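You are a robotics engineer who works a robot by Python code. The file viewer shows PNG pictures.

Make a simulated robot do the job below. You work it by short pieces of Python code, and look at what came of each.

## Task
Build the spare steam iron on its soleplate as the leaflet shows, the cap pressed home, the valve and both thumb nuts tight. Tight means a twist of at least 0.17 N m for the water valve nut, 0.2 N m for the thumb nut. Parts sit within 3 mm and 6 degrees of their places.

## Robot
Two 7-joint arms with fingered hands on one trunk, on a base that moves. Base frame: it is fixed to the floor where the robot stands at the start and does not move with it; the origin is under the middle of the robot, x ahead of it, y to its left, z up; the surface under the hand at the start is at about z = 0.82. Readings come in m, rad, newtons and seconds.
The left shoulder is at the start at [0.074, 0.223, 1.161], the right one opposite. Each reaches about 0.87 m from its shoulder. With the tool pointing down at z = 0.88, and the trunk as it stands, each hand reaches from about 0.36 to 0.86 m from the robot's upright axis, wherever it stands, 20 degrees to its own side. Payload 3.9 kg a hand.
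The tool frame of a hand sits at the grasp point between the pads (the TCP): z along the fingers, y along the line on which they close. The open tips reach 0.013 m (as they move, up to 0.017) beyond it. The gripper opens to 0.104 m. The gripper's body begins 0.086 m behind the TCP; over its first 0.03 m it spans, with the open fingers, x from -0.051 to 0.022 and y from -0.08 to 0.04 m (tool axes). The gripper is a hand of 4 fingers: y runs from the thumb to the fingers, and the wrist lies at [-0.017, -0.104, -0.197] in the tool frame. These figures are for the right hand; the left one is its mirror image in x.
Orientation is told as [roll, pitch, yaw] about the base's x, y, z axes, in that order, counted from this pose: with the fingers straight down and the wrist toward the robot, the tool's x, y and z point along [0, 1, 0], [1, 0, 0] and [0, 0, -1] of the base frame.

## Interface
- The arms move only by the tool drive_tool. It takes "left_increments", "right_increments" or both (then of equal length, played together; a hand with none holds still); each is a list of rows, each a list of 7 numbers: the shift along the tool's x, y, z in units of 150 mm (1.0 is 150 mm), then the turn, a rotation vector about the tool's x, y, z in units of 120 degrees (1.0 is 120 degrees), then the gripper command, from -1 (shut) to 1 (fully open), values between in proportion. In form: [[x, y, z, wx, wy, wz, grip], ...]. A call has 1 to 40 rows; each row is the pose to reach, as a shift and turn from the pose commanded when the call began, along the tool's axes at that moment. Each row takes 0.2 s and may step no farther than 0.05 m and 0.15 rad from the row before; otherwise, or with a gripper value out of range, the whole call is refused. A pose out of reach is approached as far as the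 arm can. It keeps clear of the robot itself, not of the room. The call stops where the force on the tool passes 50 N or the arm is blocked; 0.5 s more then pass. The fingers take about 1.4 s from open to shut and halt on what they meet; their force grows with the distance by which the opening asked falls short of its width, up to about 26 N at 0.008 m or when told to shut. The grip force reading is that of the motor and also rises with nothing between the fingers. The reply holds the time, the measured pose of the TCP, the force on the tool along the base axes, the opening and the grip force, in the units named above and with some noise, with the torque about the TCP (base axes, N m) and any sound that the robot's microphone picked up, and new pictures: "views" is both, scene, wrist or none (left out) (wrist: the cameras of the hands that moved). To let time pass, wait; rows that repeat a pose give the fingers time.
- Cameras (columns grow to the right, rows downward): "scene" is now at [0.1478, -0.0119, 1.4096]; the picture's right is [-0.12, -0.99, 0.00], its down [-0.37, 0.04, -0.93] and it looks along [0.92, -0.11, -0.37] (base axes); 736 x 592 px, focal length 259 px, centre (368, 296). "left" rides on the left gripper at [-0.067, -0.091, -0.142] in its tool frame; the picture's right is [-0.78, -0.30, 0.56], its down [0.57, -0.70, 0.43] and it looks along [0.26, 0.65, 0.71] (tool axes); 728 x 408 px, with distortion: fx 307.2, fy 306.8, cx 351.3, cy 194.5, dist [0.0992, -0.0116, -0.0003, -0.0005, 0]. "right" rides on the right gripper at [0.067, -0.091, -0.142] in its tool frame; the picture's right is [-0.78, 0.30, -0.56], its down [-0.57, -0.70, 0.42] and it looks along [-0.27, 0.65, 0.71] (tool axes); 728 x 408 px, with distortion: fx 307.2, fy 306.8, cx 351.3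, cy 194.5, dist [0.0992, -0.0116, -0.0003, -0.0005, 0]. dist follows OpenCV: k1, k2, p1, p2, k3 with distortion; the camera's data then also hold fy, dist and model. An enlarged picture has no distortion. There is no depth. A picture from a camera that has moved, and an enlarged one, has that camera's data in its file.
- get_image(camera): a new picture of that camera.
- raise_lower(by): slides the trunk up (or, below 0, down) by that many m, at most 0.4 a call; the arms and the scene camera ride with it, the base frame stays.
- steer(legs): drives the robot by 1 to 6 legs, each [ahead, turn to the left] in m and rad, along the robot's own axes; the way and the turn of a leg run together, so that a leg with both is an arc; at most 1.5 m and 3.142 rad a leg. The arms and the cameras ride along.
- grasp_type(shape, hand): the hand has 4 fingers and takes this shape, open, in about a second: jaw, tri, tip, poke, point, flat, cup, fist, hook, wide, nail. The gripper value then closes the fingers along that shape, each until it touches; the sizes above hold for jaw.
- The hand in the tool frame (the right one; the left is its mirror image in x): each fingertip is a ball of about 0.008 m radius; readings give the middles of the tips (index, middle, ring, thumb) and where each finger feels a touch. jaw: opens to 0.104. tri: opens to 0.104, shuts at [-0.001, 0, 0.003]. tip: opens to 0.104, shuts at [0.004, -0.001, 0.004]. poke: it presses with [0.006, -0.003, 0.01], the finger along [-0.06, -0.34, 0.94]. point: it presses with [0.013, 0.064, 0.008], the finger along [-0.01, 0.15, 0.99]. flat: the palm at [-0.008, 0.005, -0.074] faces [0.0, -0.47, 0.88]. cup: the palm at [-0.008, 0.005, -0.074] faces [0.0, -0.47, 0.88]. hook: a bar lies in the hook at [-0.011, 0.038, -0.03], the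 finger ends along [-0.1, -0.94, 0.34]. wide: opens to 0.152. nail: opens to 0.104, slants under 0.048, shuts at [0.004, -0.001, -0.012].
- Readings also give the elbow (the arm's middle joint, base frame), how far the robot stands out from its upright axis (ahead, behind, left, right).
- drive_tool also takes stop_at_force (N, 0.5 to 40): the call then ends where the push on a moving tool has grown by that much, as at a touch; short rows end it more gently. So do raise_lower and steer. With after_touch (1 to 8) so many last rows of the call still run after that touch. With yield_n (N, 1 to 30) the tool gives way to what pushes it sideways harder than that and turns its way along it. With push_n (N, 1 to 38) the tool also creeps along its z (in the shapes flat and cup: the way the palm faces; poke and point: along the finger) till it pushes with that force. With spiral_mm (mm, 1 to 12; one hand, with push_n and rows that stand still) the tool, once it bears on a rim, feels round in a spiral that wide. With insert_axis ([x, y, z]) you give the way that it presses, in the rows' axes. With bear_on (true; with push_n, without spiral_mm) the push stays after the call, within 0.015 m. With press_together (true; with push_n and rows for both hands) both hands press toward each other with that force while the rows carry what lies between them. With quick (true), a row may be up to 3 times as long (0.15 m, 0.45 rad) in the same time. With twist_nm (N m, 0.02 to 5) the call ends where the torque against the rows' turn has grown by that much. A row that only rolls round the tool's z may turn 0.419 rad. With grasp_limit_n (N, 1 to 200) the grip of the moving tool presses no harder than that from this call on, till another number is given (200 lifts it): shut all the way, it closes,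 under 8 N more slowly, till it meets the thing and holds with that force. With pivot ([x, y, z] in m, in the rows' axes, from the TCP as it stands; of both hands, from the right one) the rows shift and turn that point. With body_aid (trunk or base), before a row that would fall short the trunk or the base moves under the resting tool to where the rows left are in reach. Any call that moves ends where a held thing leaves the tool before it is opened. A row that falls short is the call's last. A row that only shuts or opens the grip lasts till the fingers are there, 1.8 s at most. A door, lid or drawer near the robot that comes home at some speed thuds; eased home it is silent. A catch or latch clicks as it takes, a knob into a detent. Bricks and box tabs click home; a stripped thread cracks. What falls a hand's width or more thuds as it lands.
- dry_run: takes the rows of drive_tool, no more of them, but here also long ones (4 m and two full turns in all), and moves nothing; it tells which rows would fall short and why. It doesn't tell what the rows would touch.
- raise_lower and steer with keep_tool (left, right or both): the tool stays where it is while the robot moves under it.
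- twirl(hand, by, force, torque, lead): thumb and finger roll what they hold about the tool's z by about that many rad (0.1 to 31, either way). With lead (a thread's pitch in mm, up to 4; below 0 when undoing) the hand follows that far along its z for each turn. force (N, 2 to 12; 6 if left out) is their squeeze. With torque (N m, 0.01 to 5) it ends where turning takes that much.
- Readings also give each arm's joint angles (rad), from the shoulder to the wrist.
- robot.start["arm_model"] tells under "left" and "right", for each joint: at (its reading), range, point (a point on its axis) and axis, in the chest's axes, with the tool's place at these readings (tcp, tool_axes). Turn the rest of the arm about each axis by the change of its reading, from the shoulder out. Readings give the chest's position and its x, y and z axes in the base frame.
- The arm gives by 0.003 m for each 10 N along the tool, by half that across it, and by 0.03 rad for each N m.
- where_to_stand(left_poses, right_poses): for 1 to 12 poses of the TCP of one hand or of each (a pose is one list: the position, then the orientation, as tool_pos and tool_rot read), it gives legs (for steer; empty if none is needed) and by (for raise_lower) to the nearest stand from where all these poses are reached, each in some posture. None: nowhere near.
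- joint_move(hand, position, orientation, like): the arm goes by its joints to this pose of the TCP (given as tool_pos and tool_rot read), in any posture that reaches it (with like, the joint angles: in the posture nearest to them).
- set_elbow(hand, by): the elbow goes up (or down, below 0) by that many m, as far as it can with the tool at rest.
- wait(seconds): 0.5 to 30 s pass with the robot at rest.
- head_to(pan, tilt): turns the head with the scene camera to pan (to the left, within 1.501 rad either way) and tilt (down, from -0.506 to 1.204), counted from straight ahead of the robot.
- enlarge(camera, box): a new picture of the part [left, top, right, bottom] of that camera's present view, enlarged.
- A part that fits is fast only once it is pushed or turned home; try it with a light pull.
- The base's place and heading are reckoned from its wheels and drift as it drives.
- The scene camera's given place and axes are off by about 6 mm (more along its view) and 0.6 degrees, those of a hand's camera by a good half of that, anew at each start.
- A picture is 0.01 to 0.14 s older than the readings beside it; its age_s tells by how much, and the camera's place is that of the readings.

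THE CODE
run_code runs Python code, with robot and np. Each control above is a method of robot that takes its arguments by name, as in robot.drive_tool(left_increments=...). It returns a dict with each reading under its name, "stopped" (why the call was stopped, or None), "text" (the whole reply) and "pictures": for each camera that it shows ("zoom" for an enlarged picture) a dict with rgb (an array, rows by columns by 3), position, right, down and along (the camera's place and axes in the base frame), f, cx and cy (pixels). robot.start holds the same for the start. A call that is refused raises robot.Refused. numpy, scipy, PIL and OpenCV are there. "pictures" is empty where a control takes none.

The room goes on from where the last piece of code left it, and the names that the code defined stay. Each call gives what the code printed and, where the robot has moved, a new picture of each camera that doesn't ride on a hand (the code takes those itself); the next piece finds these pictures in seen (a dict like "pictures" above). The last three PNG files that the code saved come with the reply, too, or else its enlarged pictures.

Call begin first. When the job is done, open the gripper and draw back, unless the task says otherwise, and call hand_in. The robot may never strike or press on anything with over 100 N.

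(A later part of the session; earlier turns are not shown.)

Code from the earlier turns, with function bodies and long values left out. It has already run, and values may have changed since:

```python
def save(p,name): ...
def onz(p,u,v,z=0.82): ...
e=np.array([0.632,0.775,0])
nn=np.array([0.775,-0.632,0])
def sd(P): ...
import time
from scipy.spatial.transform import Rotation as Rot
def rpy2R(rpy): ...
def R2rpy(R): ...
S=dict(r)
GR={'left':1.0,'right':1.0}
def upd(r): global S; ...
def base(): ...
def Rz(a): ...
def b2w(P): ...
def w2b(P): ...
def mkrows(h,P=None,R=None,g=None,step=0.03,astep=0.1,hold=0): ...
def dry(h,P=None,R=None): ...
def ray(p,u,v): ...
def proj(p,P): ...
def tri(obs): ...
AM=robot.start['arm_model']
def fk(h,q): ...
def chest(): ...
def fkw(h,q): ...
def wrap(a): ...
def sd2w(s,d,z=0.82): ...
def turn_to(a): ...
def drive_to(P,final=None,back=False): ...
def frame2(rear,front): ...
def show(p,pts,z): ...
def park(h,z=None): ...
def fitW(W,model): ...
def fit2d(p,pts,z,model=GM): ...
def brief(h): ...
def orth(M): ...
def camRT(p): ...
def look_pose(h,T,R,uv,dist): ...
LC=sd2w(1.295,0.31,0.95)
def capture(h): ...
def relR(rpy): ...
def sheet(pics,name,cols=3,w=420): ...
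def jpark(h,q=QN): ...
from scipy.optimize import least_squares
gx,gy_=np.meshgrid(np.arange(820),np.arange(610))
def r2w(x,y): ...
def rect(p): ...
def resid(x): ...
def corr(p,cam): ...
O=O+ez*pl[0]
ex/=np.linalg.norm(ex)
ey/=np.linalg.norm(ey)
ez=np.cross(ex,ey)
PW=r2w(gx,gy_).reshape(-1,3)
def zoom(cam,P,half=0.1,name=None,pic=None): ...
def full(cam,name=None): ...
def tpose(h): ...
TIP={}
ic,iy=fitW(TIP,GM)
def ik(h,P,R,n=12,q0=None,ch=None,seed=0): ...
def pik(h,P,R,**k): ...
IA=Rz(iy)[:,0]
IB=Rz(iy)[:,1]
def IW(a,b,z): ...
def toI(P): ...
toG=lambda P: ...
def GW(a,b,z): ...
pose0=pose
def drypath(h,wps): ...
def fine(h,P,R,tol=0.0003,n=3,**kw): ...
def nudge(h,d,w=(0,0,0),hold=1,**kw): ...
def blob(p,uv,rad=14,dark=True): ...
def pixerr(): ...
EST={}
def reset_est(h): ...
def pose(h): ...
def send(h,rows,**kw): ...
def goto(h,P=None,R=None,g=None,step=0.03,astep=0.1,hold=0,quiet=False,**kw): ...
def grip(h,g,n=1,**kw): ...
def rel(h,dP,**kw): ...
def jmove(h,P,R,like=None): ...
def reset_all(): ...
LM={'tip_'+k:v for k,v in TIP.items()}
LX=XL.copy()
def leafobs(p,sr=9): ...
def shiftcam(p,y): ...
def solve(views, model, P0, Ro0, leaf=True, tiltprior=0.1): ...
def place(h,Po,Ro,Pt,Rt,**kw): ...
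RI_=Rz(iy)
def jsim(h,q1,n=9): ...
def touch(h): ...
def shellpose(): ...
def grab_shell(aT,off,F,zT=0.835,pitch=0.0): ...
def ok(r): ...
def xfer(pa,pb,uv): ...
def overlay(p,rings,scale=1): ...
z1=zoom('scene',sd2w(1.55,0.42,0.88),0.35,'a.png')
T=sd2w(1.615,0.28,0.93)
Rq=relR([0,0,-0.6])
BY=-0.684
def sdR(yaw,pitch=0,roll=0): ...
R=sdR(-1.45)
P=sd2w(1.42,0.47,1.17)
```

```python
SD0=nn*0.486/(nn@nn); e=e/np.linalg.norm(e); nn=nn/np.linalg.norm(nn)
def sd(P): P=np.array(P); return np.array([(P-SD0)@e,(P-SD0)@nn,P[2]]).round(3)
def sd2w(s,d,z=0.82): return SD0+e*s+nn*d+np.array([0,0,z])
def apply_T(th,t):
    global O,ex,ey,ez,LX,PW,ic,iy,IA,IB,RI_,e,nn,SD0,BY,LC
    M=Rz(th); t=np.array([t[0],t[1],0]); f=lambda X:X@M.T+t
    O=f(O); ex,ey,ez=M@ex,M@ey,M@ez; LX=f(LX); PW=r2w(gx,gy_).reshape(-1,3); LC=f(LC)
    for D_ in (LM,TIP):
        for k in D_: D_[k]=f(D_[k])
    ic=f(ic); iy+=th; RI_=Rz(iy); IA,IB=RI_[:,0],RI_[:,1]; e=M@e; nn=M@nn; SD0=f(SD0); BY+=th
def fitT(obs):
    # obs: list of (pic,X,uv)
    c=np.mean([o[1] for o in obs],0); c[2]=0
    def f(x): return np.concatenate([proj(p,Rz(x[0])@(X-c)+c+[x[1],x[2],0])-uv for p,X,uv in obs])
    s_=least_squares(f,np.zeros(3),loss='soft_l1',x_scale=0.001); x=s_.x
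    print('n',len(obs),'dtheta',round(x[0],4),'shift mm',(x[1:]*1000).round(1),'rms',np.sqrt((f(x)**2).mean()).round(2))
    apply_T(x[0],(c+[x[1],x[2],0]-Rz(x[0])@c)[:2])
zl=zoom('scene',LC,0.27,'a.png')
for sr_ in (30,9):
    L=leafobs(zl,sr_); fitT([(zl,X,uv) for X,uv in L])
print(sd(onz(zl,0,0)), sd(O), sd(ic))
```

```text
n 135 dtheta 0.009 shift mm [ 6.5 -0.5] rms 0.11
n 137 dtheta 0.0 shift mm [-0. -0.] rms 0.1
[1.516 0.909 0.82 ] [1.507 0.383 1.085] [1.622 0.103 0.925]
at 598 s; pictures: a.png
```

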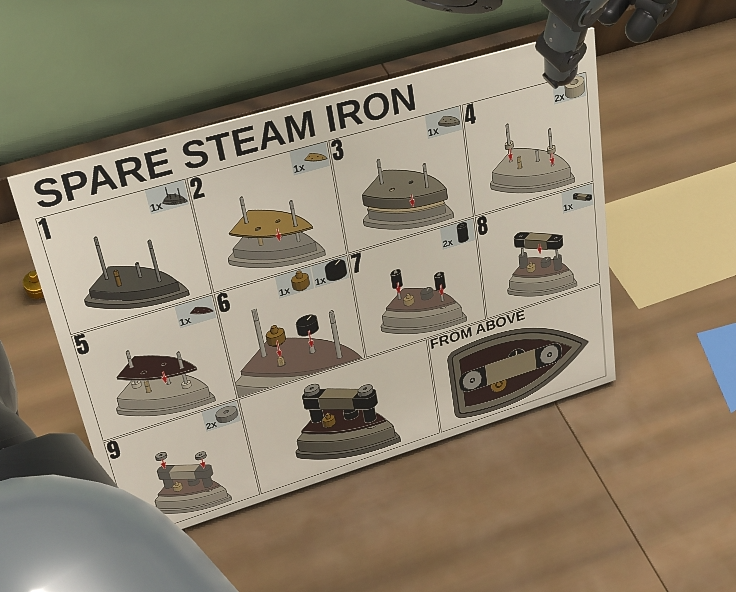

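```python
def onleaf(p,u,v):
    o,d=ray(p,u,v); c=LX.mean(0); return o+d*((c-o)@ez)/(d@ez)
LCOR=[sd(onleaf(zl,*uv)) for uv in [(7,179),(594,28),(616,379)]]; print(LCOR)
R=sdR(-1.45); P=sd2w(1.42,0.47,1.17)
goto('left',P,R,step=0.02); print(sd(np.array(S['left_elbow'])),S['left_joint angles'])
print([sd(x) for x in fkw('left',S['left_joint angles'])[2]])
wa=full('left','a.png'); za=zoom('left',sd2w(1.33,0.49,0.84),0.28,'b.png')
```

```text
[array([1.52 , 0.383, 1.085]), array([1.1  , 0.391, 1.085]), array([1.097, 0.241, 0.826])]
left t 601.8 pos [1.6437 0.4978 1.1712] rot [-0.005 -0.003 -2.12 ] F [0.4, 0.4, 0.9] T [0.01, -0.02, -0.01] w 0.0395 gf 0.0 stop 
[1.745 0.239 1.509] [1.063, 2.417, -1.445, 2.112, 2.402, -0.637, -0.712]
[array([1.541, 0.005, 1.359]), array([1.552, 0.073, 1.369]), array([1.615, 0.115, 1.412]), array([1.746, 0.239, 1.508]), array([1.671, 0.318, 1.478]), array([1.525, 0.473, 1.368]), array([1.492, 0.477, 1.324])]
at 602 s; pictures: scene, a.png, b.png
```

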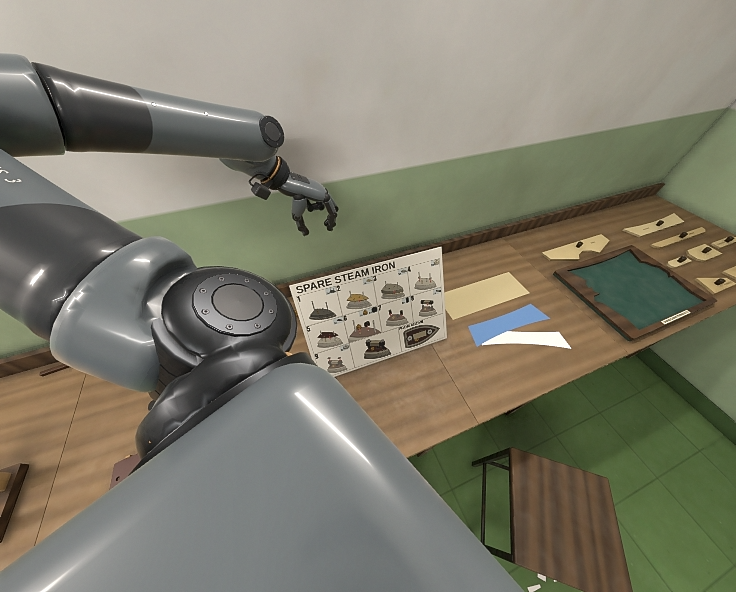

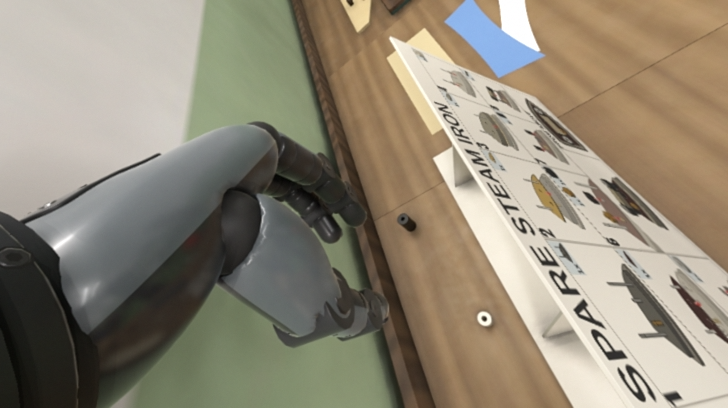

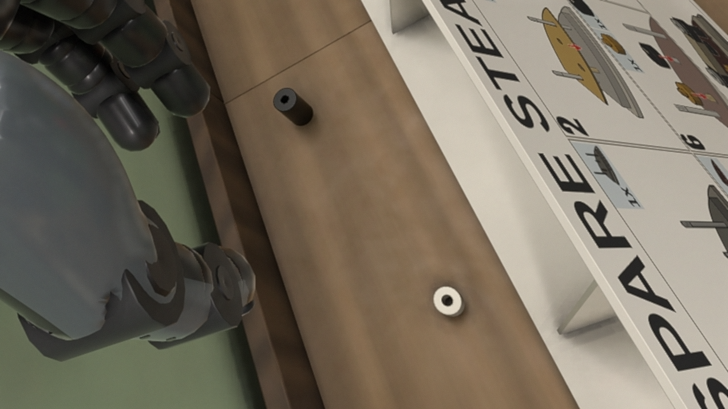

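```python
goto('left',sd2w(1.60,0.47,1.12),R,step=0.02); print(sd(np.array(S['left_elbow'])),S['left_joint angles'])
wb=full('left','a.png'); zb=zoom('left',sd2w(1.46,0.49,0.86),0.24,'b.png')
print('post',sd(onz(za,286,99,0.857)),'spacer',sd(onz(za,447,299,0.83)),'gusset',sd(onz(za,559,332,0.823)),sd(onz(za,392,32,0.823)),'rail',sd(onz(za,226,103)),sd(onz(za,322,408)),'plate',sd(onz(za,577,408,0.823)))
```

```text
left t 604.1 pos [1.7497 0.6213 1.1249] rot [ 0.004  0.005 -2.132] F [-0.5, -0.1, 0.2] T [-0.03, 0.01, 0.0] w 0.0395 gf 0.2 stop 
   > left hand out of reach, approached as far as the arm can: row 10 (row 10: joint 2, 5 at its end (1 is at the shoulder); short by 0.02 m and 0.0 rad)
[1.764 0.205 1.523] [0.963, 2.562, -1.716, 1.922, 2.854, -0.77, -1.438]
post [1.216 0.522 0.857] spacer [1.399 0.471 0.83 ] gusset [1.437 0.417 0.823] [1.184 0.422 0.823] rail [1.166 0.591 0.82 ] [1.437 0.585 0.82 ] plate [1.477 0.428 0.823]
at 604 s; pictures: scene, a.png, b.png
```

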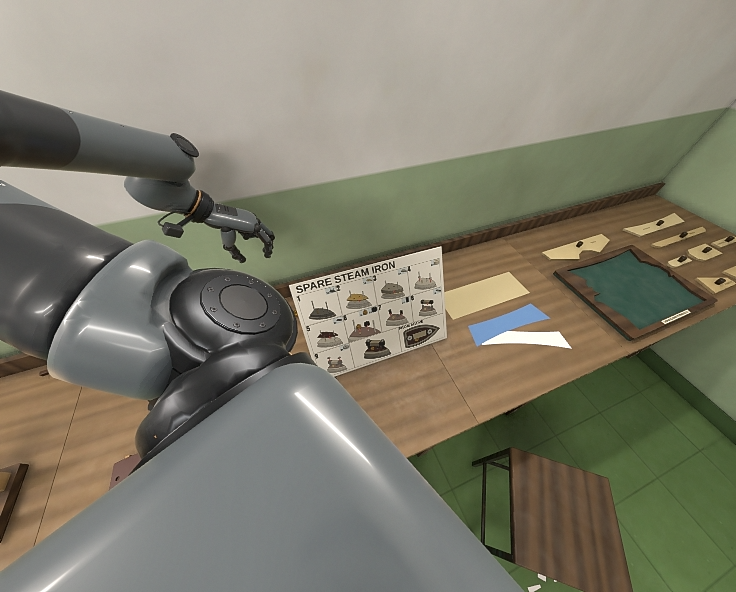

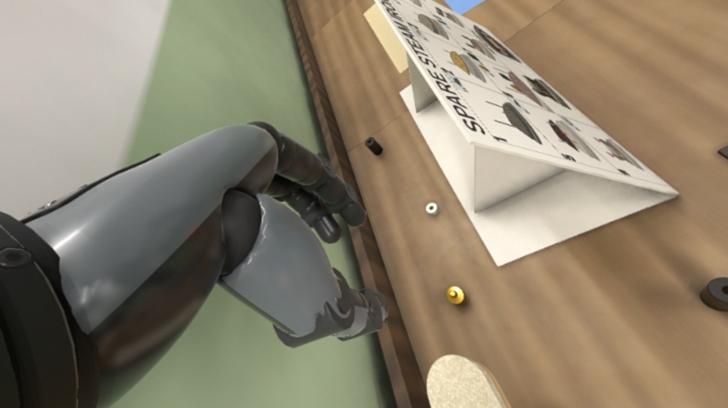

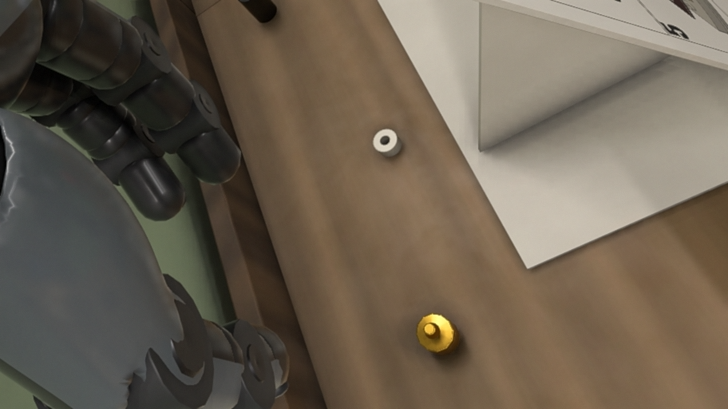

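```python
SP2,res=tri([(za,447,299),(zb,385,140)]); print('spacer',sd(SP2),res,'dia',np.linalg.norm(onz(zb,372,140,SP2[2])-onz(zb,398,140,SP2[2])))
VN=onz(zb,434.5,332,0.836); print('valve',sd(VN),'dia',np.linalg.norm(onz(zb,415,332,0.836)-onz(zb,454,332,0.836)),[sd(onz(zb,429,329,z)) for z in (0.84,0.845,0.85)])
print('board nose',[ (sd(onz(wb,450,355,z)),sd(onz(z1,302,180,z))) for z in (0.94,0.96,0.98)],[sd(onz(wb,u,v,0.96)) for u,v in [(427,385),(490,385)]])
print('rail top',[sd(onz(zb,225,290,z)) for z in (0.86,0.87,0.88)],[sd(onz(z1,350,160,z)) for z in (0.86,0.87,0.88)])
def sdv(X): X=np.atleast_2d(X); return np.c_[(X-SD0)@e,(X-SD0)@nn,X[:,2]]
def dbox(Q,lo,hi): return np.linalg.norm(np.maximum(np.maximum(np.array(lo)-Q,Q-np.array(hi)),0),axis=1)
def envd(Q):
    out={}
    a=np.array([0.237,0.82]); b=np.array([0.39,1.087]); t=np.clip((Q[:,1:]-a)@(b-a)/((b-a)@(b-a)),0,1)
    dd=np.linalg.norm(Q[:,1:]-(a+np.outer(t,b-a)),axis=1); ds=np.maximum(np.maximum(1.095-Q[:,0],Q[:,0]-1.522),0)
    out['leaf']=np.hypot(dd,ds)-0.004
    for nm,s0 in (('gus1',1.437),('gus2',1.184)):
        a=np.array([0.42,0.82]); b=np.array([0.385,1.07]); t=np.clip((Q[:,1:]-a)@(b-a)/((b-a)@(b-a)),0,1)
        out[nm]=np.hypot(np.linalg.norm(Q[:,1:]-(a+np.outer(t,b-a)),axis=1),Q[:,0]-s0)
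    out['wall']=0.603-Q[:,1]; out['rail']=dbox(Q,[0,0.583,0.8],[3,0.7,0.875])
    out['board']=dbox(Q,[1.635,0.455,0.9],[2.1,0.56,0.965]); out['bbase']=dbox(Q,[1.69,0.44,0.8],[2.1,0.57,0.85])
    out['iron']=np.minimum(dbox(Q,[1.56,0.095,0.8],[1.685,0.112,0.96]),dbox(Q,[1.5,0.04,0.8],[1.72,0.165,0.868]))
    return out
def armsph(h,q):
    p,R,pts=fkw(h,q); sg=1 if h=='right' else -1; L=[]
    def cap(a,b,r,nm):
        for t in np.linspace(0,1,max(2,int(np.linalg.norm(b-a)/0.02))): L.append((a+(b-a)*t,r,nm))
    cap(pts[1],pts[3],0.062,'upper'); 
    m=AM[h]; Rc=np.eye(3)
    for i in range(5): a=np.array(m['axis'][i]); Rc=Rc@Rot.from_rotvec(a/np.linalg.norm(a)*(q[i]-m['at'][i])).as_matrix()
    C=chest()[1]; ax5=C@Rc@np.array(m['axis'][4]); fe=pts[4]+ax5*((pts[5]-pts[4])@ax5)
    cap(pts[3],pts[4],0.055,'fore0'); cap(pts[4],fe,0.045,'fore'); cap(fe,pts[5],0.048,'cross')
    u=(pts[6]-pts[5])/np.linalg.norm(pts[6]-pts[5]); cap(pts[5]-u*0.03,pts[5]+u*0.03,0.05,'drum'); cap(pts[6],pts[6]+u*0.02,0.04,'flange')
    T=lambda x,y,z:p+R@np.array([sg*x,y,z])
    for x in (-0.03,0.003): cap(T(x,-0.04,-0.11),T(x,0.02,-0.07),0.024,'palm')
    cap(T(0,-0.045,-0.085),T(0,-0.045,-0.04),0.02,'thumb'); cap(T(0.01,0.025,-0.07),T(0.01,0.042,-0.025),0.014,'index')
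    cap(T(0.069,-0.096,-0.148),T(0.03,-0.09,-0.155),0.02,'cam')
    return L
def clear(h,q):
    L=armsph(h,q); Q=sdv(np.array([l[0] for l in L])); r=np.array([l[1] for l in L]); out=[]
    for k,v in envd(Q).items():
        d=v-r; i=d.argmin(); out.append((round(float(d[i]),3),k,L[i][2]))
    return sorted(out)[:3]
print(clear('left',S['left_joint angles']))
PO2=onz(za,286,99,0.857)
for nm,X,zT,yaws in (('valve',VN,0.834,(-0.6,-0.9,-1.2,-1.57)),('spacer',SP2,0.833,(-1.3,-1.57,-1.9)),('post',PO2,0.85,(-1.2,-1.57,-1.9))):
    for yw in yaws:
        for mg,q,el in ik('left',[X[0],X[1],zT],sdR(yw),n=1,q0=[1.0,1.8,-1.2,1.6,2.0,-0.7,-0.7]): print(nm,yw,round(mg,2),q.round(2),sd(el),clear('left',q))
```

```text
spacer [1.399 0.47  0.831] [0.0002, 0.0002] dia 0.01976580789584413
valve [1.537 0.49  0.836] dia 0.023612832451656875 [array([1.536, 0.491, 0.84 ]), array([1.537, 0.49 , 0.845]), array([1.539, 0.489, 0.85 ])]
board nose [(array([1.615, 0.494, 0.94 ]), array([1.618, 0.515, 0.94 ])), (array([1.618, 0.488, 0.96 ]), array([1.616, 0.498, 0.96 ])), (array([1.621, 0.482, 0.98 ]), array([1.613, 0.481, 0.98 ]))] [array([1.633, 0.517, 0.96 ]), array([1.645, 0.466, 0.96 ])]
rail top [array([1.465, 0.61 , 0.86 ]), array([1.47 , 0.605, 0.87 ]), array([1.474, 0.6  , 0.88 ])] [array([1.576, 0.613, 0.86 ]), array([1.575, 0.604, 0.87 ]), array([1.575, 0.595, 0.88 ])]
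[(0.073, 'wall', 'drum'), (0.083, 'leaf', 'index'), (0.14, 'gus1', 'index')]
valve -0.6 0.17 [ 0.49  1.69 -1.72  1.73  2.69  0.45 -0.51] [1.649 0.347 1.372] [(-0.009, 'leaf', 'cross'), (0.011, 'board', 'flange'), (0.043, 'rail', 'palm')]
valve -0.9 0.7 [ 0.1   1.69 -1.34  1.71  2.16  0.35 -0.32] [1.675 0.338 1.365] [(-0.004, 'board', 'drum'), (0.016, 'leaf', 'cross'), (0.04, 'rail', 'palm')]
valve -1.2 0.9 [-0.11  1.65 -1.19  1.62  1.38  0.38  0.14] [1.692 0.331 1.352] [(-0.007, 'board', 'flange'), (0.041, 'rail', 'palm'), (0.054, 'wall', 'palm')]
valve -1.57 0.58 [-0.57  0.95  0.22  1.41  1.8  -0.83 -1.28] [1.766 0.234 1.218] [(-0.007, 'board', 'drum'), (0.046, 'rail', 'palm'), (0.047, 'wall', 'drum')]
spacer -1.3 0.86 [ 0.45  1.56 -1.47  1.66  1.97  0.13 -0.41] [1.633 0.352 1.34 ] [(-0.033, 'leaf', 'fore'), (-0.009, 'gus1', 'cross'), (0.059, 'rail', 'palm')]
spacer -1.57 0.86 [-0.29  1.18 -0.25  1.52  1.75 -0.52 -0.89] [1.711 0.293 1.24 ] [(-0.017, 'leaf', 'fore'), (0.019, 'gus1', 'cross'), (0.063, 'rail', 'palm')]
spacer -1.9 0.94 [-0.16  1.14 -0.24  1.35  1.92 -0.82 -1.35] [1.685 0.301 1.228] [(0.007, 'leaf', 'fore'), (0.027, 'wall', 'drum'), (0.046, 'gus1', 'palm')]
post -1.2 1.18 [ 0.38  1.08 -0.86  1.21  1.15 -0.38  0.16] [1.57  0.328 1.225] [(-0.024, 'leaf', 'fore'), (0.006, 'gus1', 'fore'), (0.022, 'wall', 'palm')]
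post -1.57 0.95 [ 0.39  0.91 -0.48  0.99  1.56 -0.72 -0.82] [1.544 0.312 1.198] [(-0.0, 'leaf', 'fore'), (0.014, 'wall', 'drum'), (0.023, 'gus1', 'fore')]
post -1.9 0.49 [ 0.62  0.72 -0.18  0.53  1.46 -1.09 -1.42] [1.467 0.297 1.203] [(-0.024, 'wall', 'drum'), (0.006, 'leaf', 'fore0'), (0.029, 'gus1', 'fore0')]
at 604 s; pictures: none, as the robot has not moved
```

```python
_envd=envd
def envd(Q):
    o=_envd(Q); o['board']=np.minimum(dbox(Q,[1.635,0.465,0.915],[2.1,0.53,0.968]),dbox(Q,[1.615,0.48,0.915],[2.1,0.51,0.968])); return o
from scipy.optimize import minimize
def fastfk_setup(h):
    m=AM[h]; return np.array(m['point']),np.array([np.array(a)/np.linalg.norm(a) for a in m['axis']]),np.array(m['at']),np.array(m['tcp']),np.array(m['tool_axes']).T
FS={h:fastfk_setup(h) for h in AM}
def rod(a,t):
    K=np.array([[0,-a[2],a[1]],[a[2],0,-a[0]],[-a[1],a[0],0]]); return np.eye(3)+np.sin(t)*K+(1-np.cos(t))*K@K
def body(h,q,dz=0):
    Pp,A,at,tcp,TA=FS[h]; c,C=chest(); R=C.copy(); t=c+[0,0,dz]; pts=[];axs=[]
    for i in range(7):
        pts.append(R@Pp[i]+t); axs.append(R@A[i]); Ri=rod(A[i],q[i]-at[i]); t=R@(Pp[i]-Ri@Pp[i])+t; R=R@Ri
    p=R@tcp+t; R=R@TA; sg=1 if h=='right' else -1
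    fe=pts[4]+axs[4]*((pts[5]-pts[4])@axs[4]); u=(pts[6]-pts[5])/0.055
    T=lambda x,y,z:p+R@np.array([sg*x,y,z])
    caps=[(pts[1],pts[3],0.062,8,'upper'),(pts[3],pts[4],0.055,5,'fore0'),(pts[4],fe,0.045,12,'fore'),(fe,pts[5],0.048,4,'cross'),(pts[5]-u*0.03,pts[5]+u*0.03,0.052,4,'drum'),(pts[6],pts[6]+u*0.02,0.04,2,'flange'),
          (T(-0.03,-0.04,-0.11),T(-0.03,0.02,-0.07),0.024,4,'palm'),(T(0.003,-0.04,-0.11),T(0.003,0.02,-0.07),0.024,4,'palm'),(T(0,-0.045,-0.085),T(0,-0.045,-0.04),0.02,3,'thumb'),(T(0.01,0.025,-0.07),T(0.01,0.042,-0.025),0.014,3,'index'),(T(0.069,-0.096,-0.148),T(0.03,-0.09,-0.155),0.02,3,'cam')]
    X=np.vstack([a+np.outer(np.linspace(0,1,n),b-a) for a,b,r,n,nm in caps]); r=np.concatenate([[r]*n for a,b,r,n,nm in caps]); nm=sum([[nm]*n for a,b,r,n,nm in caps],[])
    return p,R,pts,X,r,nm
def clear(h,q,dz=0):
    p,R,pts,X,r,nm=body(h,q,dz); out=[]
    for k,v in envd(sdv(X)).items():
        d=v-r; i=d.argmin(); out.append((round(float(d[i]),3),k,nm[i]))
    return sorted(out)[:3]
def search(h,X,maxroll,maxpitch,n=25,dz=0,seed=1,want=0.045):
    lim=np.array(AM[h]['range']); rng=np.random.default_rng(seed); res=[]
    def f(q):
        p,R,pts,Xs,r,nm=body(h,q,dz); Q=sdv(Xs)
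        d=np.min([v for v in envd(Q).values()],0)-r
        mg=np.minimum(q-lim[:,0],lim[:,1]-q)
        return np.r_[(p-X)*300,max(0,abs(R[2,0])-np.sin(maxroll))*50,max(0,abs(R[2,1])-np.sin(maxpitch))*50,max(0,R[2,2]+0.5)*50,np.maximum(0,want-d)*20,np.maximum(0,0.35-mg)*2,max(0,0.35-abs(q[5]))*1]
    for i in range(n):
        q0=np.array([0.5,1.6,-1.0,1.5,0,0,0])+rng.uniform(-1,1,7)*[0.8,0.6,0.9,0.5,2.5,1.3,2.6]
        s_=least_squares(f,np.clip(q0,lim[:,0]+0.02,lim[:,1]-0.02),bounds=(lim[:,0],lim[:,1]),max_nfev=50)
        p,R,pts,*_=body(h,s_.x,dz)
        if np.linalg.norm(p-X)<0.002 and not any(np.abs(s_.x-o[1]).max()<0.3 for o in res): res.append((s_.cost,s_.x,R,pts))
    res.sort(key=lambda o:o[0])
    for c,q,R,pts in res[:5]:
        rp=R2rpy(Rz(-BY)@R); print('  cost %.2f'%c,q.round(2),'rpy',rp.round(2),'elbow',sd(pts[3]),clear(h,q,dz))
    return res
t0=time.time()
print('valve'); rv=search('left',np.array([VN[0],VN[1],0.834]),0.45,0.12)
print('spacer'); rs=search('left',np.array([SP2[0],SP2[1],0.826]),0.02,0.02)
print('post'); rp=search('left',np.array([PO2[0],PO2[1],0.85]),0.3,0.3)
print(time.time()-t0)
```

```text
valve
  cost 0.24 [ 0.5   1.26 -1.3   1.   -1.91  1.44 -1.06] rpy [ 0.37 -0.12  1.05] elbow [1.579 0.347 1.272] [(0.025, 'wall', 'cross'), (0.03, 'gus1', 'drum'), (0.039, 'leaf', 'fore')]
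  cost 0.27 [-0.61  1.4  -0.6   1.5  -1.1  -0.52  2.27] rpy [ 0.45 -0.12 -1.06] elbow [1.753 0.289 1.307] [(0.03, 'board', 'palm'), (0.03, 'leaf', 'cam'), (0.069, 'gus1', 'palm')]
  cost 0.29 [-0.77  1.02 -0.14  1.55 -0.6  -0.18  1.19] rpy [ 0.45  0.02 -1.2 ] elbow [1.799 0.216 1.248] [(0.027, 'board', 'flange'), (0.032, 'leaf', 'drum'), (0.065, 'gus1', 'palm')]
  cost 0.31 [-0.22  1.57 -1.16  1.54 -1.01 -0.68  2.45] rpy [ 0.45 -0.12 -1.06] elbow [1.705 0.324 1.332] [(0.028, 'board', 'cross'), (0.029, 'leaf', 'cam'), (0.069, 'gus1', 'palm')]
  cost 0.47 [-0.68  1.38 -0.17  1.55 -2.62  0.14 -2.76] rpy [ 0.42  0.09 -1.27] elbow [1.757 0.288 1.315] [(0.022, 'board', 'flange'), (0.033, 'leaf', 'drum'), (0.064, 'gus1', 'palm')]
spacer
  cost 0.09 [ 0.93  1.4  -2.07  1.2  -2.57 -0.5  -2.2 ] rpy [ 0.02  0.01 -1.62] elbow [1.561 0.361 1.339] [(0.034, 'wall', 'cross'), (0.038, 'gus1', 'thumb'), (0.044, 'leaf', 'cam')]
  cost 0.09 [ 0.26  1.43 -1.03  1.31  2.63 -0.53 -1.61] rpy [ 0.    0.02 -1.81] elbow [1.634 0.346 1.3  ] [(0.036, 'leaf', 'fore'), (0.037, 'wall', 'drum'), (0.044, 'gus1', 'palm')]
  cost 0.17 [ 0.12  1.37 -1.12  1.17 -0.11  0.58  1.01] rpy [ 0.02  0.02 -1.85] elbow [1.654 0.334 1.276] [(0.03, 'board', 'cross'), (0.036, 'leaf', 'fore'), (0.036, 'wall', 'drum')]
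  cost 0.38 [ 0.95  1.04 -1.96  0.79 -1.24  1.31 -0.46] rpy [ 0.02 -0.02  1.66] elbow [1.475 0.337 1.279] [(0.014, 'gus1', 'palm'), (0.032, 'wall', 'cam'), (0.034, 'leaf', 'drum')]
  cost 0.56 [-0.25  1.11 -0.36  1.15 -0.92  0.57  1.63] rpy [ 0.02  0.02 -1.58] elbow [1.703 0.286 1.219] [(0.021, 'board', 'fore'), (0.035, 'gus1', 'cam'), (0.039, 'leaf', 'cam')]
post
  cost 0.01 [ 1.02  1.08 -2.07  0.89 -0.21  0.33  1.48] rpy [ 0.29  0.3  -1.84] elbow [1.476 0.343 1.298] [(0.04, 'leaf', 'fore'), (0.041, 'wall', 'cross'), (0.049, 'rail', 'thumb')]
  cost 0.01 [ 1.02  1.15 -1.92  0.96 -2.53 -0.25 -2.28] rpy [ 0.3  -0.09 -1.63] elbow [1.487 0.349 1.312] [(0.04, 'wall', 'cross'), (0.041, 'leaf', 'drum'), (0.051, 'rail', 'thumb')]
  cost 0.02 [ 1.03  1.07 -2.13  0.89 -0.02  0.39  1.18] rpy [ 0.29  0.3  -2.  ] elbow [1.473 0.343 1.299] [(0.039, 'leaf', 'fore'), (0.04, 'wall', 'cross'), (0.044, 'rail', 'thumb')]
  cost 0.10 [ 0.84  1.19 -1.81  0.96 -1.76 -0.33 -2.7 ] rpy [ 0.1  -0.29 -1.22] elbow [1.521 0.351 1.29 ] [(0.03, 'gus1', 'drum'), (0.03, 'leaf', 'drum'), (0.035, 'wall', 'cross')]
  cost 0.12 [ 0.77  1.19 -1.41  1.07  2.64 -0.3  -1.62] rpy [ 0.3  -0.04 -1.85] elbow [1.522 0.35  1.287] [(0.036, 'leaf', 'fore'), (0.038, 'wall', 'drum'), (0.041, 'rail', 'thumb')]
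26.018598318099976
at 604 s; pictures: none, as the robot has not moved
```

```python
def cl(h='left'): print('   q',np.round(S[h+'_joint angles'],2),'elbow',sd(np.array(S[h+'_elbow'])),'tcp',sd(pose(h)[0]),clear(h,S[h+'_joint angles']))
reset_est('left')
upd(robot.set_elbow(hand='left',by=-0.12)); reset_est('left'); cl()
goto('left',sd2w(1.66,0.36,1.08),sdR(-1.2),step=0.02,quiet=True); cl()
upd(robot.grasp_type(shape='nail',hand='left')); GR['left']=1
goto('left',sd2w(1.705,0.30,0.92),sdR(-1.2),g=-0.42,step=0.02,hold=3); cl(); print(S['left_fingertips'])
za=zoom('left',sd2w(1.705,0.30,0.83),0.06,'a.png')
```

```text
q [ 0.96  2.56 -1.71  1.92  2.85 -0.77 -1.44] elbow [1.764 0.205 1.523] tcp [1.582 0.475 1.125] [(0.071, 'wall', 'drum'), (0.083, 'leaf', 'index'), (0.14, 'gus1', 'index')]
left t 604.9 pos [1.7475 0.6231 1.1229] rot [ 0.     0.005 -2.13 ] F [0.1, -0.2, 0.8] T [-0.02, 0.0, 0.0] w 0.0395 gf 0.2 stop 
   > left hand out of reach, approached as far as the arm can: row 1 (row 1: joint 2, 5 at its end (1 is at the shoulder); short by 0.017 m and 0.035 rad)
   q [ 0.96  2.56 -1.72  1.92  2.85 -0.77 -1.44] elbow [1.764 0.205 1.523] tcp [1.582 0.472 1.123] [(0.072, 'wall', 'drum'), (0.081, 'leaf', 'index'), (0.139, 'gus1', 'index')]
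left t 606.5 pos [1.7463 0.6266 1.1142] rot [-0.005  0.009 -2.122] F [-0.4, 0.6, -0.4] T [0.0, 0.02, -0.03] w 0.0645 gf 0.1 stop 
   > left hand out of reach, approached as far as the arm can: row 1 (row 1: joint 2, 5 at its end (1 is at the shoulder); short by 0.01 m and 0.017 rad)
   q [ 0.97  2.56 -1.74  1.93  2.86 -0.75 -1.45] elbow [1.76  0.204 1.524] tcp [1.584 0.468 1.114] [(0.075, 'leaf', 'index'), (0.076, 'wall', 'drum'), (0.135, 'gus1', 'index')]
[[-0.0106, 0.0398, 0.0031], [0.0108, -0.0023, -0.0467], [0.0298, -0.0068, -0.0541], [-0.0001, -0.037, -0.0047]]
at 607 s; pictures: scene, a.png
```

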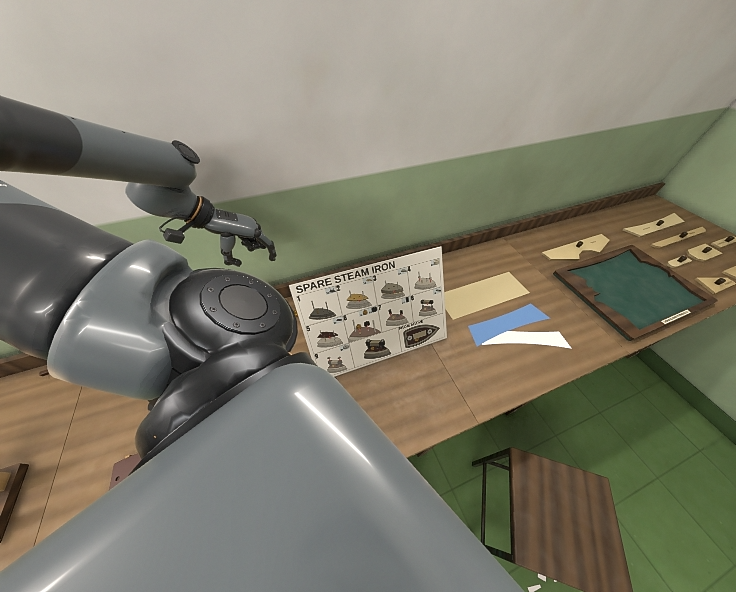

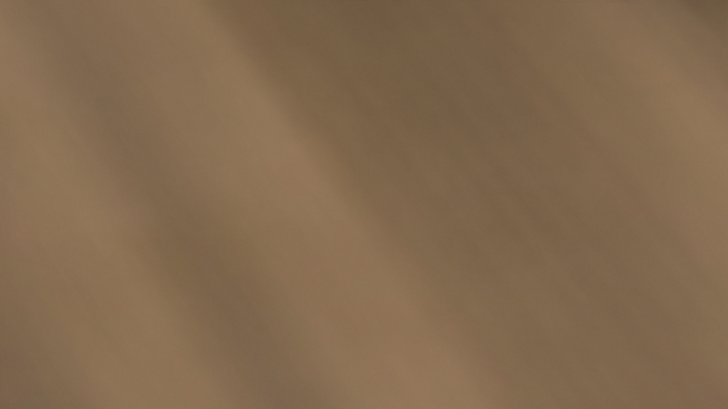

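```python
reset_est('left')
goto('left',sd2w(1.40,0.45,1.17),sdR(-1.45),step=0.02,quiet=True); cl()
for yw in (-1.2,-0.6,0):
    print(yw); pik('left',sd2w(1.705,0.30,0.826),sdR(yw),n=6)
```

```text
q [ 0.92  2.42 -1.31  2.18  2.43 -0.57 -0.66] elbow [1.735 0.236 1.522] tcp [1.401 0.45  1.172] [(0.094, 'wall', 'drum'), (0.106, 'leaf', 'index'), (0.136, 'gus1', 'thumb')]
-1.2
  margin 0.60 [-0.33  1.67 -1.52  1.92  1.64  0.9  -0.35] elbow [1.722 0.317 1.362]
  margin 0.33 [ 2.5   2.23  1.97  1.74  1.5   0.82 -0.29] elbow [1.733 0.291 1.367]
  margin 0.31 [-0.84 -0.05  0.92  1.51 -1.71  1.15  1.39] elbow [ 1.756 -0.035  1.151]
  margin 0.13 [-0.32 -0.28  1.44  1.88  0.91 -1.59 -1.58] elbow [ 1.626 -0.016  1.085]
  margin 0.00 [-0.69  1.6  -1.03  1.53 -1.91 -0.8  -3.  ] elbow [1.75  0.299 1.359]
-0.6
  margin 0.47 [-0.3   1.65 -1.47  2.04  2.22  1.   -0.32] elbow [1.719 0.319 1.356]
  margin 0.20 [ 0.4  -0.2   2.25  1.96  0.45 -1.59 -1.58] elbow [1.469 0.072 1.086]
  margin 0.16 [-1.   -0.15  0.74  1.67 -1.7   0.67  1.89] elbow [ 1.758 -0.081  1.179]
  margin 0.00 [ 0.05 -0.4   2.09  1.74 -2.33  1.38  1.49] elbow [ 1.537 -0.014  1.083]
0
  margin 0.07 [-0.22  1.63 -1.4   2.1   2.79  1.09 -0.21] elbow [1.711 0.323 1.348]
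  margin 0.06 [ 0.7  -0.16  2.5   2.05  0.29 -1.24 -1.29] elbow [1.401 0.098 1.121]
  margin 0.00 [-0.91 -0.4   0.87  1.87 -2.34  0.55  2.75] elbow [ 1.697 -0.117  1.164]
  margin 0.00 [ 2.7   2.26  1.7   1.74 -0.7  -1.   -3.  ] elbow [1.726 0.295 1.352]
at 610 s; pictures: scene
```

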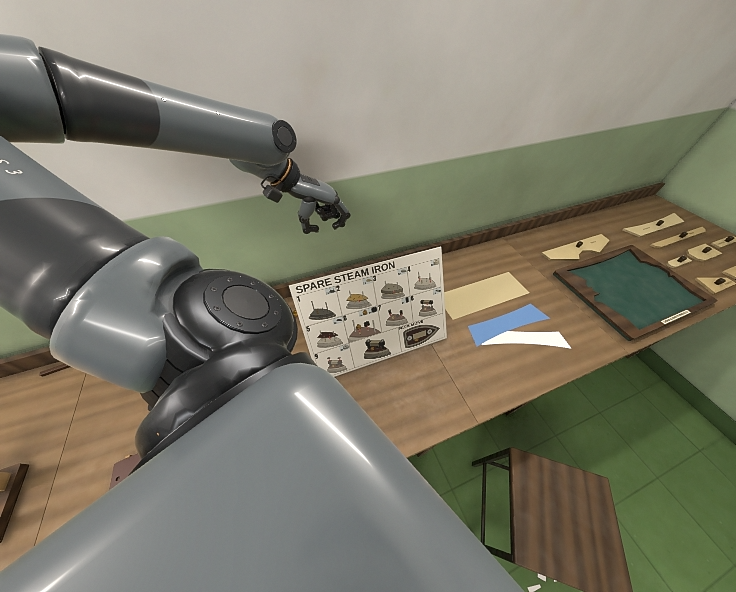

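```python
def qopt(h,P,R,q0,want=0.06,dz=0,wq=0.05):
    lim=np.array(AM[h]['range']); q0=np.clip(q0,lim[:,0]+0.01,lim[:,1]-0.01)
    def f(q):
        p,Rr,pts,Xs,r,nm=body(h,q,dz); d=np.min([v for v in envd(sdv(Xs)).values()],0)-r
        mg=np.minimum(q-lim[:,0],lim[:,1]-q)
        return np.r_[(p-P)*300,Rot.from_matrix(R.T@Rr).as_rotvec()*60,np.maximum(0,want-d)*20,np.maximum(0,0.35-mg)*2,(q-q0)*wq]
    s_=least_squares(f,q0,bounds=(lim[:,0],lim[:,1]),max_nfev=40); return s_.x,np.linalg.norm(s_.fun[:6])
def column(h,X,R,q0,zs,dz=0):
    q=np.array(q0); out=[]
    for z in zs:
        q,err=qopt(h,np.array([X[0],X[1],z]),R,q,dz=dz); pts=body(h,q,dz)[2]; out.append(q)
        print('  z',z,q.round(2),'err %.2f'%err,'elbow',sd(pts[3]),clear(h,q,dz)[:2])
    return out
for rpy in [(0.12,0,-1.75),(0.2,0.0,-1.8),(0.0,0,-1.7)]:
    print(rpy); column('left',PO2,sdR(rpy[2],rpy[1],rpy[0]),[0.77,1.19,-1.41,1.07,2.64,-0.3,-1.62],[0.85,0.9,0.96,1.03,1.1,1.17])
```

```text
(0.12, 0, -1.75)
  z 0.85 [ 0.84  1.12 -1.48  0.94  2.59 -0.44 -1.37] err 0.69 elbow [1.5   0.346 1.285] [(0.021, 'wall', 'drum'), (0.042, 'rail', 'thumb')]
  z 0.9 [ 0.8   1.28 -1.35  1.2   2.26 -0.43 -1.07] err 0.63 elbow [1.537 0.358 1.313] [(0.02, 'wall', 'drum'), (0.053, 'leaf', 'cam')]
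  z 0.96 [ 0.56  1.38 -0.94  1.41  1.87 -0.55 -0.77] err 0.59 elbow [1.583 0.358 1.316] [(0.02, 'wall', 'drum'), (0.038, 'leaf', 'cam')]
  z 1.03 [ 0.41  1.45 -0.64  1.53  1.75 -0.71 -0.64] err 0.63 elbow [1.61  0.356 1.328] [(0.02, 'wall', 'drum'), (0.078, 'leaf', 'cam')]
  z 1.1 [ 0.32  1.47 -0.38  1.6   1.71 -0.88 -0.57] err 0.63 elbow [1.623 0.354 1.335] [(0.02, 'wall', 'drum'), (0.098, 'leaf', 'index')]
  z 1.17 [ 0.31  1.46 -0.17  1.62  1.67 -1.07 -0.52] err 0.63 elbow [1.624 0.354 1.337] [(0.02, 'wall', 'drum'), (0.135, 'leaf', 'index')]
(0.2, 0.0, -1.8)
  z 0.85 [ 0.88  1.14 -1.57  0.98  2.69 -0.37 -1.51] err 0.45 elbow [1.499 0.348 1.294] [(0.029, 'wall', 'drum'), (0.042, 'rail', 'thumb')]
  z 0.9 [ 0.97  1.3  -1.62  1.22  2.53 -0.33 -1.3 ] err 0.45 elbow [1.522 0.359 1.336] [(0.029, 'wall', 'drum'), (0.053, 'leaf', 'cam')]
  z 0.96 [ 0.73  1.45 -1.22  1.46  1.97 -0.42 -0.85] err 0.40 elbow [1.575 0.362 1.343] [(0.029, 'wall', 'drum'), (0.034, 'leaf', 'cam')]
  z 1.03 [ 0.6   1.55 -0.94  1.59  1.84 -0.55 -0.7 ] err 0.46 elbow [1.605 0.359 1.362] [(0.029, 'wall', 'drum'), (0.069, 'leaf', 'cam')]
  z 1.1 [ 0.49  1.62 -0.68  1.66  1.83 -0.7  -0.64] err 0.46 elbow [1.623 0.355 1.379] [(0.029, 'wall', 'drum'), (0.094, 'leaf', 'index')]
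  z 1.17 [ 0.43  1.66 -0.45  1.67  1.84 -0.86 -0.6 ] err 0.46 elbow [1.632 0.352 1.391] [(0.029, 'wall', 'drum'), (0.132, 'leaf', 'index')]
(0.0, 0, -1.7)
  z 0.85 [ 0.74  1.06 -1.23  0.84  2.38 -0.6  -1.22] err 1.16 elbow [1.502 0.338 1.263] [(0.003, 'wall', 'drum'), (0.035, 'rail', 'palm')]
  z 0.9 [ 0.51  1.15 -0.79  1.12  1.89 -0.69 -0.89] err 1.01 elbow [1.556 0.343 1.259] [(0.002, 'wall', 'drum'), (0.057, 'leaf', 'fore')]
  z 0.96 [ 0.33  1.15 -0.42  1.3   1.62 -0.86 -0.72] err 0.96 elbow [1.587 0.338 1.249] [(0.002, 'wall', 'drum'), (0.05, 'leaf', 'cam')]
  z 1.03 [ 0.29  1.21 -0.27  1.44  1.58 -0.99 -0.61] err 0.97 elbow [1.603 0.342 1.265] [(0.002, 'wall', 'drum'), (0.091, 'leaf', 'cam')]
  z 1.1 [ 0.29  1.26 -0.14  1.51  1.58 -1.12 -0.53] err 0.96 elbow [1.608 0.347 1.282] [(0.002, 'wall', 'drum'), (0.102, 'leaf', 'index')]
  z 1.17 [ 0.34  1.28 -0.04  1.54  1.58 -1.27 -0.48] err 0.96 elbow [1.603 0.351 1.296] [(0.002, 'wall', 'drum'), (0.139, 'leaf', 'index')]
at 610 s; pictures: none, as the robot has not moved
```

```python
def qpred(h,P,R):
    q=np.array(S[h+'_joint angles']); lim=np.array(AM[h]['range']); p0,R0c=body(h,q)[:2]; pc,Rc=pose(h); out=[]
    w=Rot.from_matrix(R@Rc.T).as_rotvec(); n=max(2,int(max(np.linalg.norm(P-pc)/0.02,np.linalg.norm(w)/0.1)))
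    for t in np.linspace(0,1,n+1)[1:]:
        Pt=p0+(P-pc)*t; Rt=Rot.from_rotvec(w*t).as_matrix()@R0c; qp=np.clip(q,lim[:,0]+0.001,lim[:,1]-0.001)
        def f(x):
            p,Rr=body(h,x)[:2]; return np.r_[(p-Pt)*300,Rot.from_matrix(Rt.T@Rr).as_rotvec()*60,(x-qp)*0.3]
        q=least_squares(f,qp,bounds=(lim[:,0],lim[:,1]),max_nfev=15).x; out.append(clear(h,q)[0])
    return q,min(out)
def safe(h,P,R,minc=0.018,**kw):
    P=np.array(P,float); q,c=qpred(h,P,R)
    if c[0]<minc: print('NOT MOVED, predicted',c,q.round(2)); raise RuntimeError('clearance')
    kw.setdefault('step',0.015); kw.setdefault('astep',0.07)
    r=goto(h,P,R,quiet=True,**kw); cl(h)
    if 'out of reach' in r['text']: reset_est(h); raise RuntimeError('reach')
    return r
upd(robot.grasp_type(shape='tri',hand='left')); GR['left']=-0.15
Rp=sdR(-1.75,0,0.2)
safe('left',sd2w(1.30,0.49,1.17),sdR(-1.65,0,0.15))
safe('left',[PO2[0],PO2[1],1.15],Rp)
```

```text
q [ 0.86  2.1  -1.13  1.98  2.13 -0.58 -0.57] elbow [1.687 0.306 1.486] tcp [1.3  0.49 1.17] [(0.063, 'wall', 'drum'), (0.119, 'leaf', 'index'), (0.158, 'gus2', 'index')]
   q [ 0.89  1.76 -1.07  1.7   1.95 -0.69 -0.59] elbow [1.619 0.352 1.427] tcp [1.216 0.522 1.15 ] [(0.031, 'wall', 'drum'), (0.122, 'leaf', 'index'), (0.141, 'gus2', 'index')]
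at 615 s; pictures: scene
```

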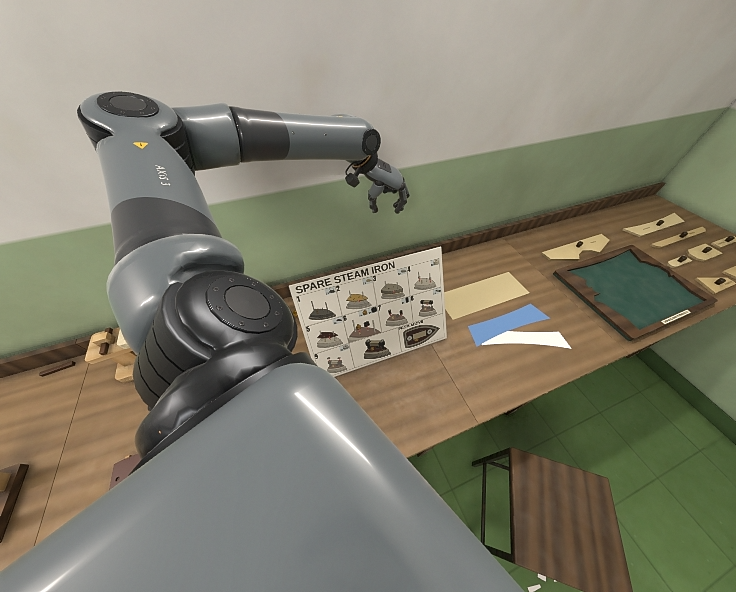

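```python
for z in (1.08,1.02,0.97,0.93):
    ok(safe('left',[PO2[0],PO2[1],z],Rp,stop_at_force=5))
zb=zoom('left',PO2,0.08,'a.png'); zs=zoom('scene',sd2w(1.32,0.45,1.1),0.25,'b.png')
```

```text
q [ 0.8   1.67 -1.11  1.66  1.89 -0.56 -0.6 ] elbow [1.61  0.357 1.401] tcp [1.216 0.522 1.08 ] [(0.03, 'wall', 'drum'), (0.094, 'leaf', 'index'), (0.107, 'gus2', 'index')]
   q [ 0.73  1.57 -1.14  1.6   1.85 -0.47 -0.63] elbow [1.593 0.357 1.374] tcp [1.216 0.522 1.02 ] [(0.032, 'wall', 'drum'), (0.061, 'leaf', 'cam'), (0.095, 'gus2', 'palm')]
   q [ 0.68  1.46 -1.15  1.5   1.84 -0.4  -0.7 ] elbow [1.582 0.364 1.347] tcp [1.216 0.522 0.97 ] [(0.03, 'leaf', 'cam'), (0.033, 'wall', 'drum'), (0.087, 'gus2', 'palm')]
   q [ 0.63  1.36 -1.14  1.4   1.85 -0.38 -0.77] elbow [1.57  0.358 1.32 ] tcp [1.216 0.522 0.93 ] [(0.033, 'wall', 'drum'), (0.034, 'leaf', 'cam'), (0.082, 'gus2', 'palm')]
at 626 s; pictures: scene, a.png, b.png
```

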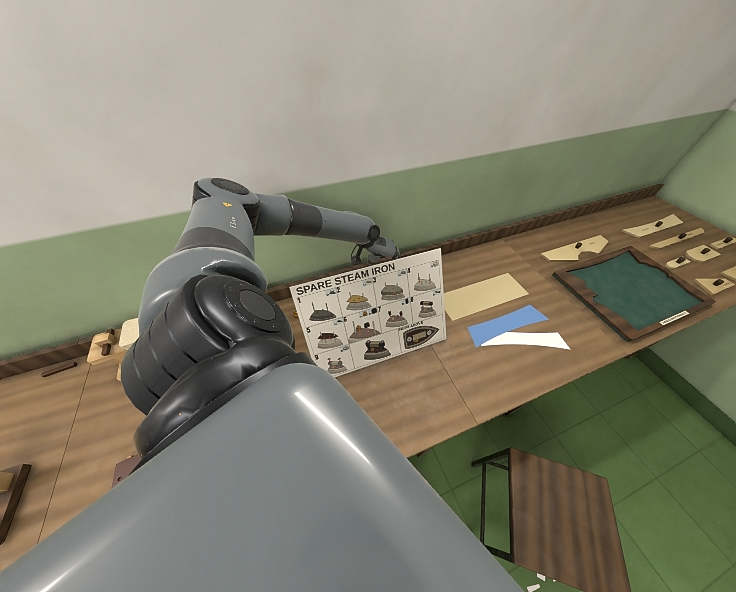

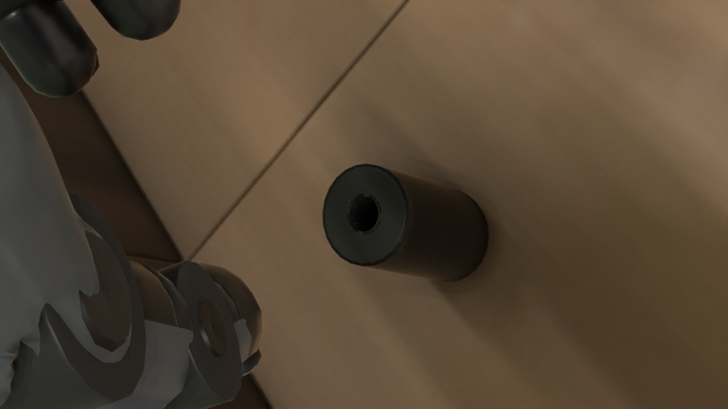

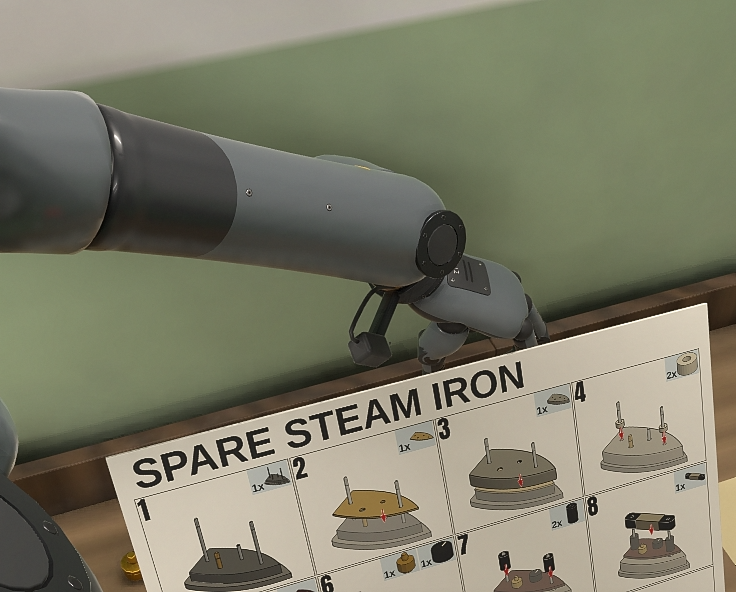

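```python
PO2=onz(zb,364,213,0.857); print(sd(PO2))
T=np.array([PO2[0],PO2[1],0.847])-Rp@[0,0,0.004]
ok(safe('left',[T[0],T[1],0.89],Rp,stop_at_force=4))
ok(safe('left',T,Rp,step=0.008,stop_at_force=3))
zb=zoom('left',PO2,0.06,'a.png')
grip('left',-1,2,grasp_limit_n=10)
zb=zoom('left',PO2,0.06,'b.png')
```

```text
[1.215 0.523 0.857]
   q [ 0.59  1.25 -1.09  1.26  1.88 -0.38 -0.88] elbow [1.558 0.35  1.29 ] tcp [1.215 0.522 0.89 ] [(0.028, 'leaf', 'cross'), (0.032, 'wall', 'drum'), (0.062, 'rail', 'thumb')]
NOT MOVED, predicted (0.015, 'leaf', 'fore') [ 0.55  1.12 -1.03  1.1   1.93 -0.4  -1.03]
Traceback (most recent call last):
  File "code125", line 5, in <module>
    ok(safe('left',T,Rp,step=0.008,stop_at_force=3))
       ~~~~^^^^^^^^^^^^^^^^^^^^^^^^^^^^^^^^^^^^^^^^
  File "code123", line 13, in safe
    if c[0]<minc: print('NOT MOVED, predicted',c,q.round(2)); raise RuntimeError('clearance')
                                                              ^^^^^^^^^^^^^^^^^^^^^^^^^^^^^^^
RuntimeError: clearance
at 628 s; pictures: scene
```

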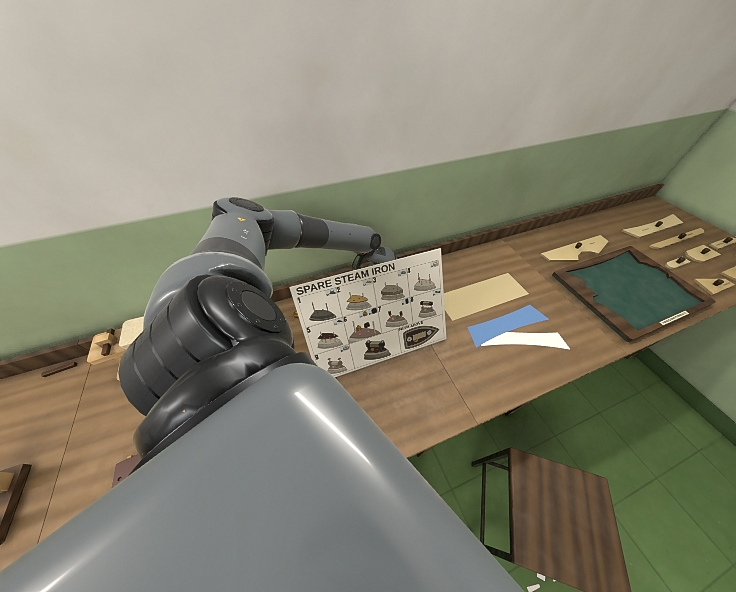

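```python
def elbow(h,by):
    e0=EST.get(h); upd(robot.set_elbow(hand=h,by=by)); cl(h)
    if np.linalg.norm(pose0(h)[0]-pose(h)[0])>0.003: reset_est(h)
elbow('left',0.04)
ok(safe('left',T,Rp,step=0.008,stop_at_force=3))
zb=zoom('left',PO2,0.06,'a.png')
grip('left',-1,2,grasp_limit_n=10)
zb=zoom('left',PO2,0.06,'b.png')
```

```text
q [ 0.89  1.27 -1.53  1.2   2.4  -0.3  -1.18] elbow [1.522 0.354 1.324] tcp [1.215 0.522 0.89 ] [(0.031, 'wall', 'drum'), (0.044, 'leaf', 'cross'), (0.063, 'rail', 'thumb')]
   q [ 0.79  1.14 -1.42  1.02  2.45 -0.34 -1.32] elbow [1.508 0.348 1.288] tcp [1.215 0.522 0.851] [(0.03, 'wall', 'drum'), (0.035, 'leaf', 'fore'), (0.042, 'rail', 'thumb')]
left t 632.8 pos [1.5578 0.3047 0.8494] rot [ 0.199 -0.002 -2.427] F [0.1, 0.2, 0.1] T [0.0, 0.02, 0.0] w 0.0115 gf 6.9 stop 
   > left_mean force: [-0.16, 0.01, 0.19]
   > left_touch: [[-0.004, 0.0071, 0.0048], [0.0068, 0.0076, 0.0028], -, [0.0012, -0.0119, 0.0022]]
at 633 s; pictures: scene, a.png, b.png
```

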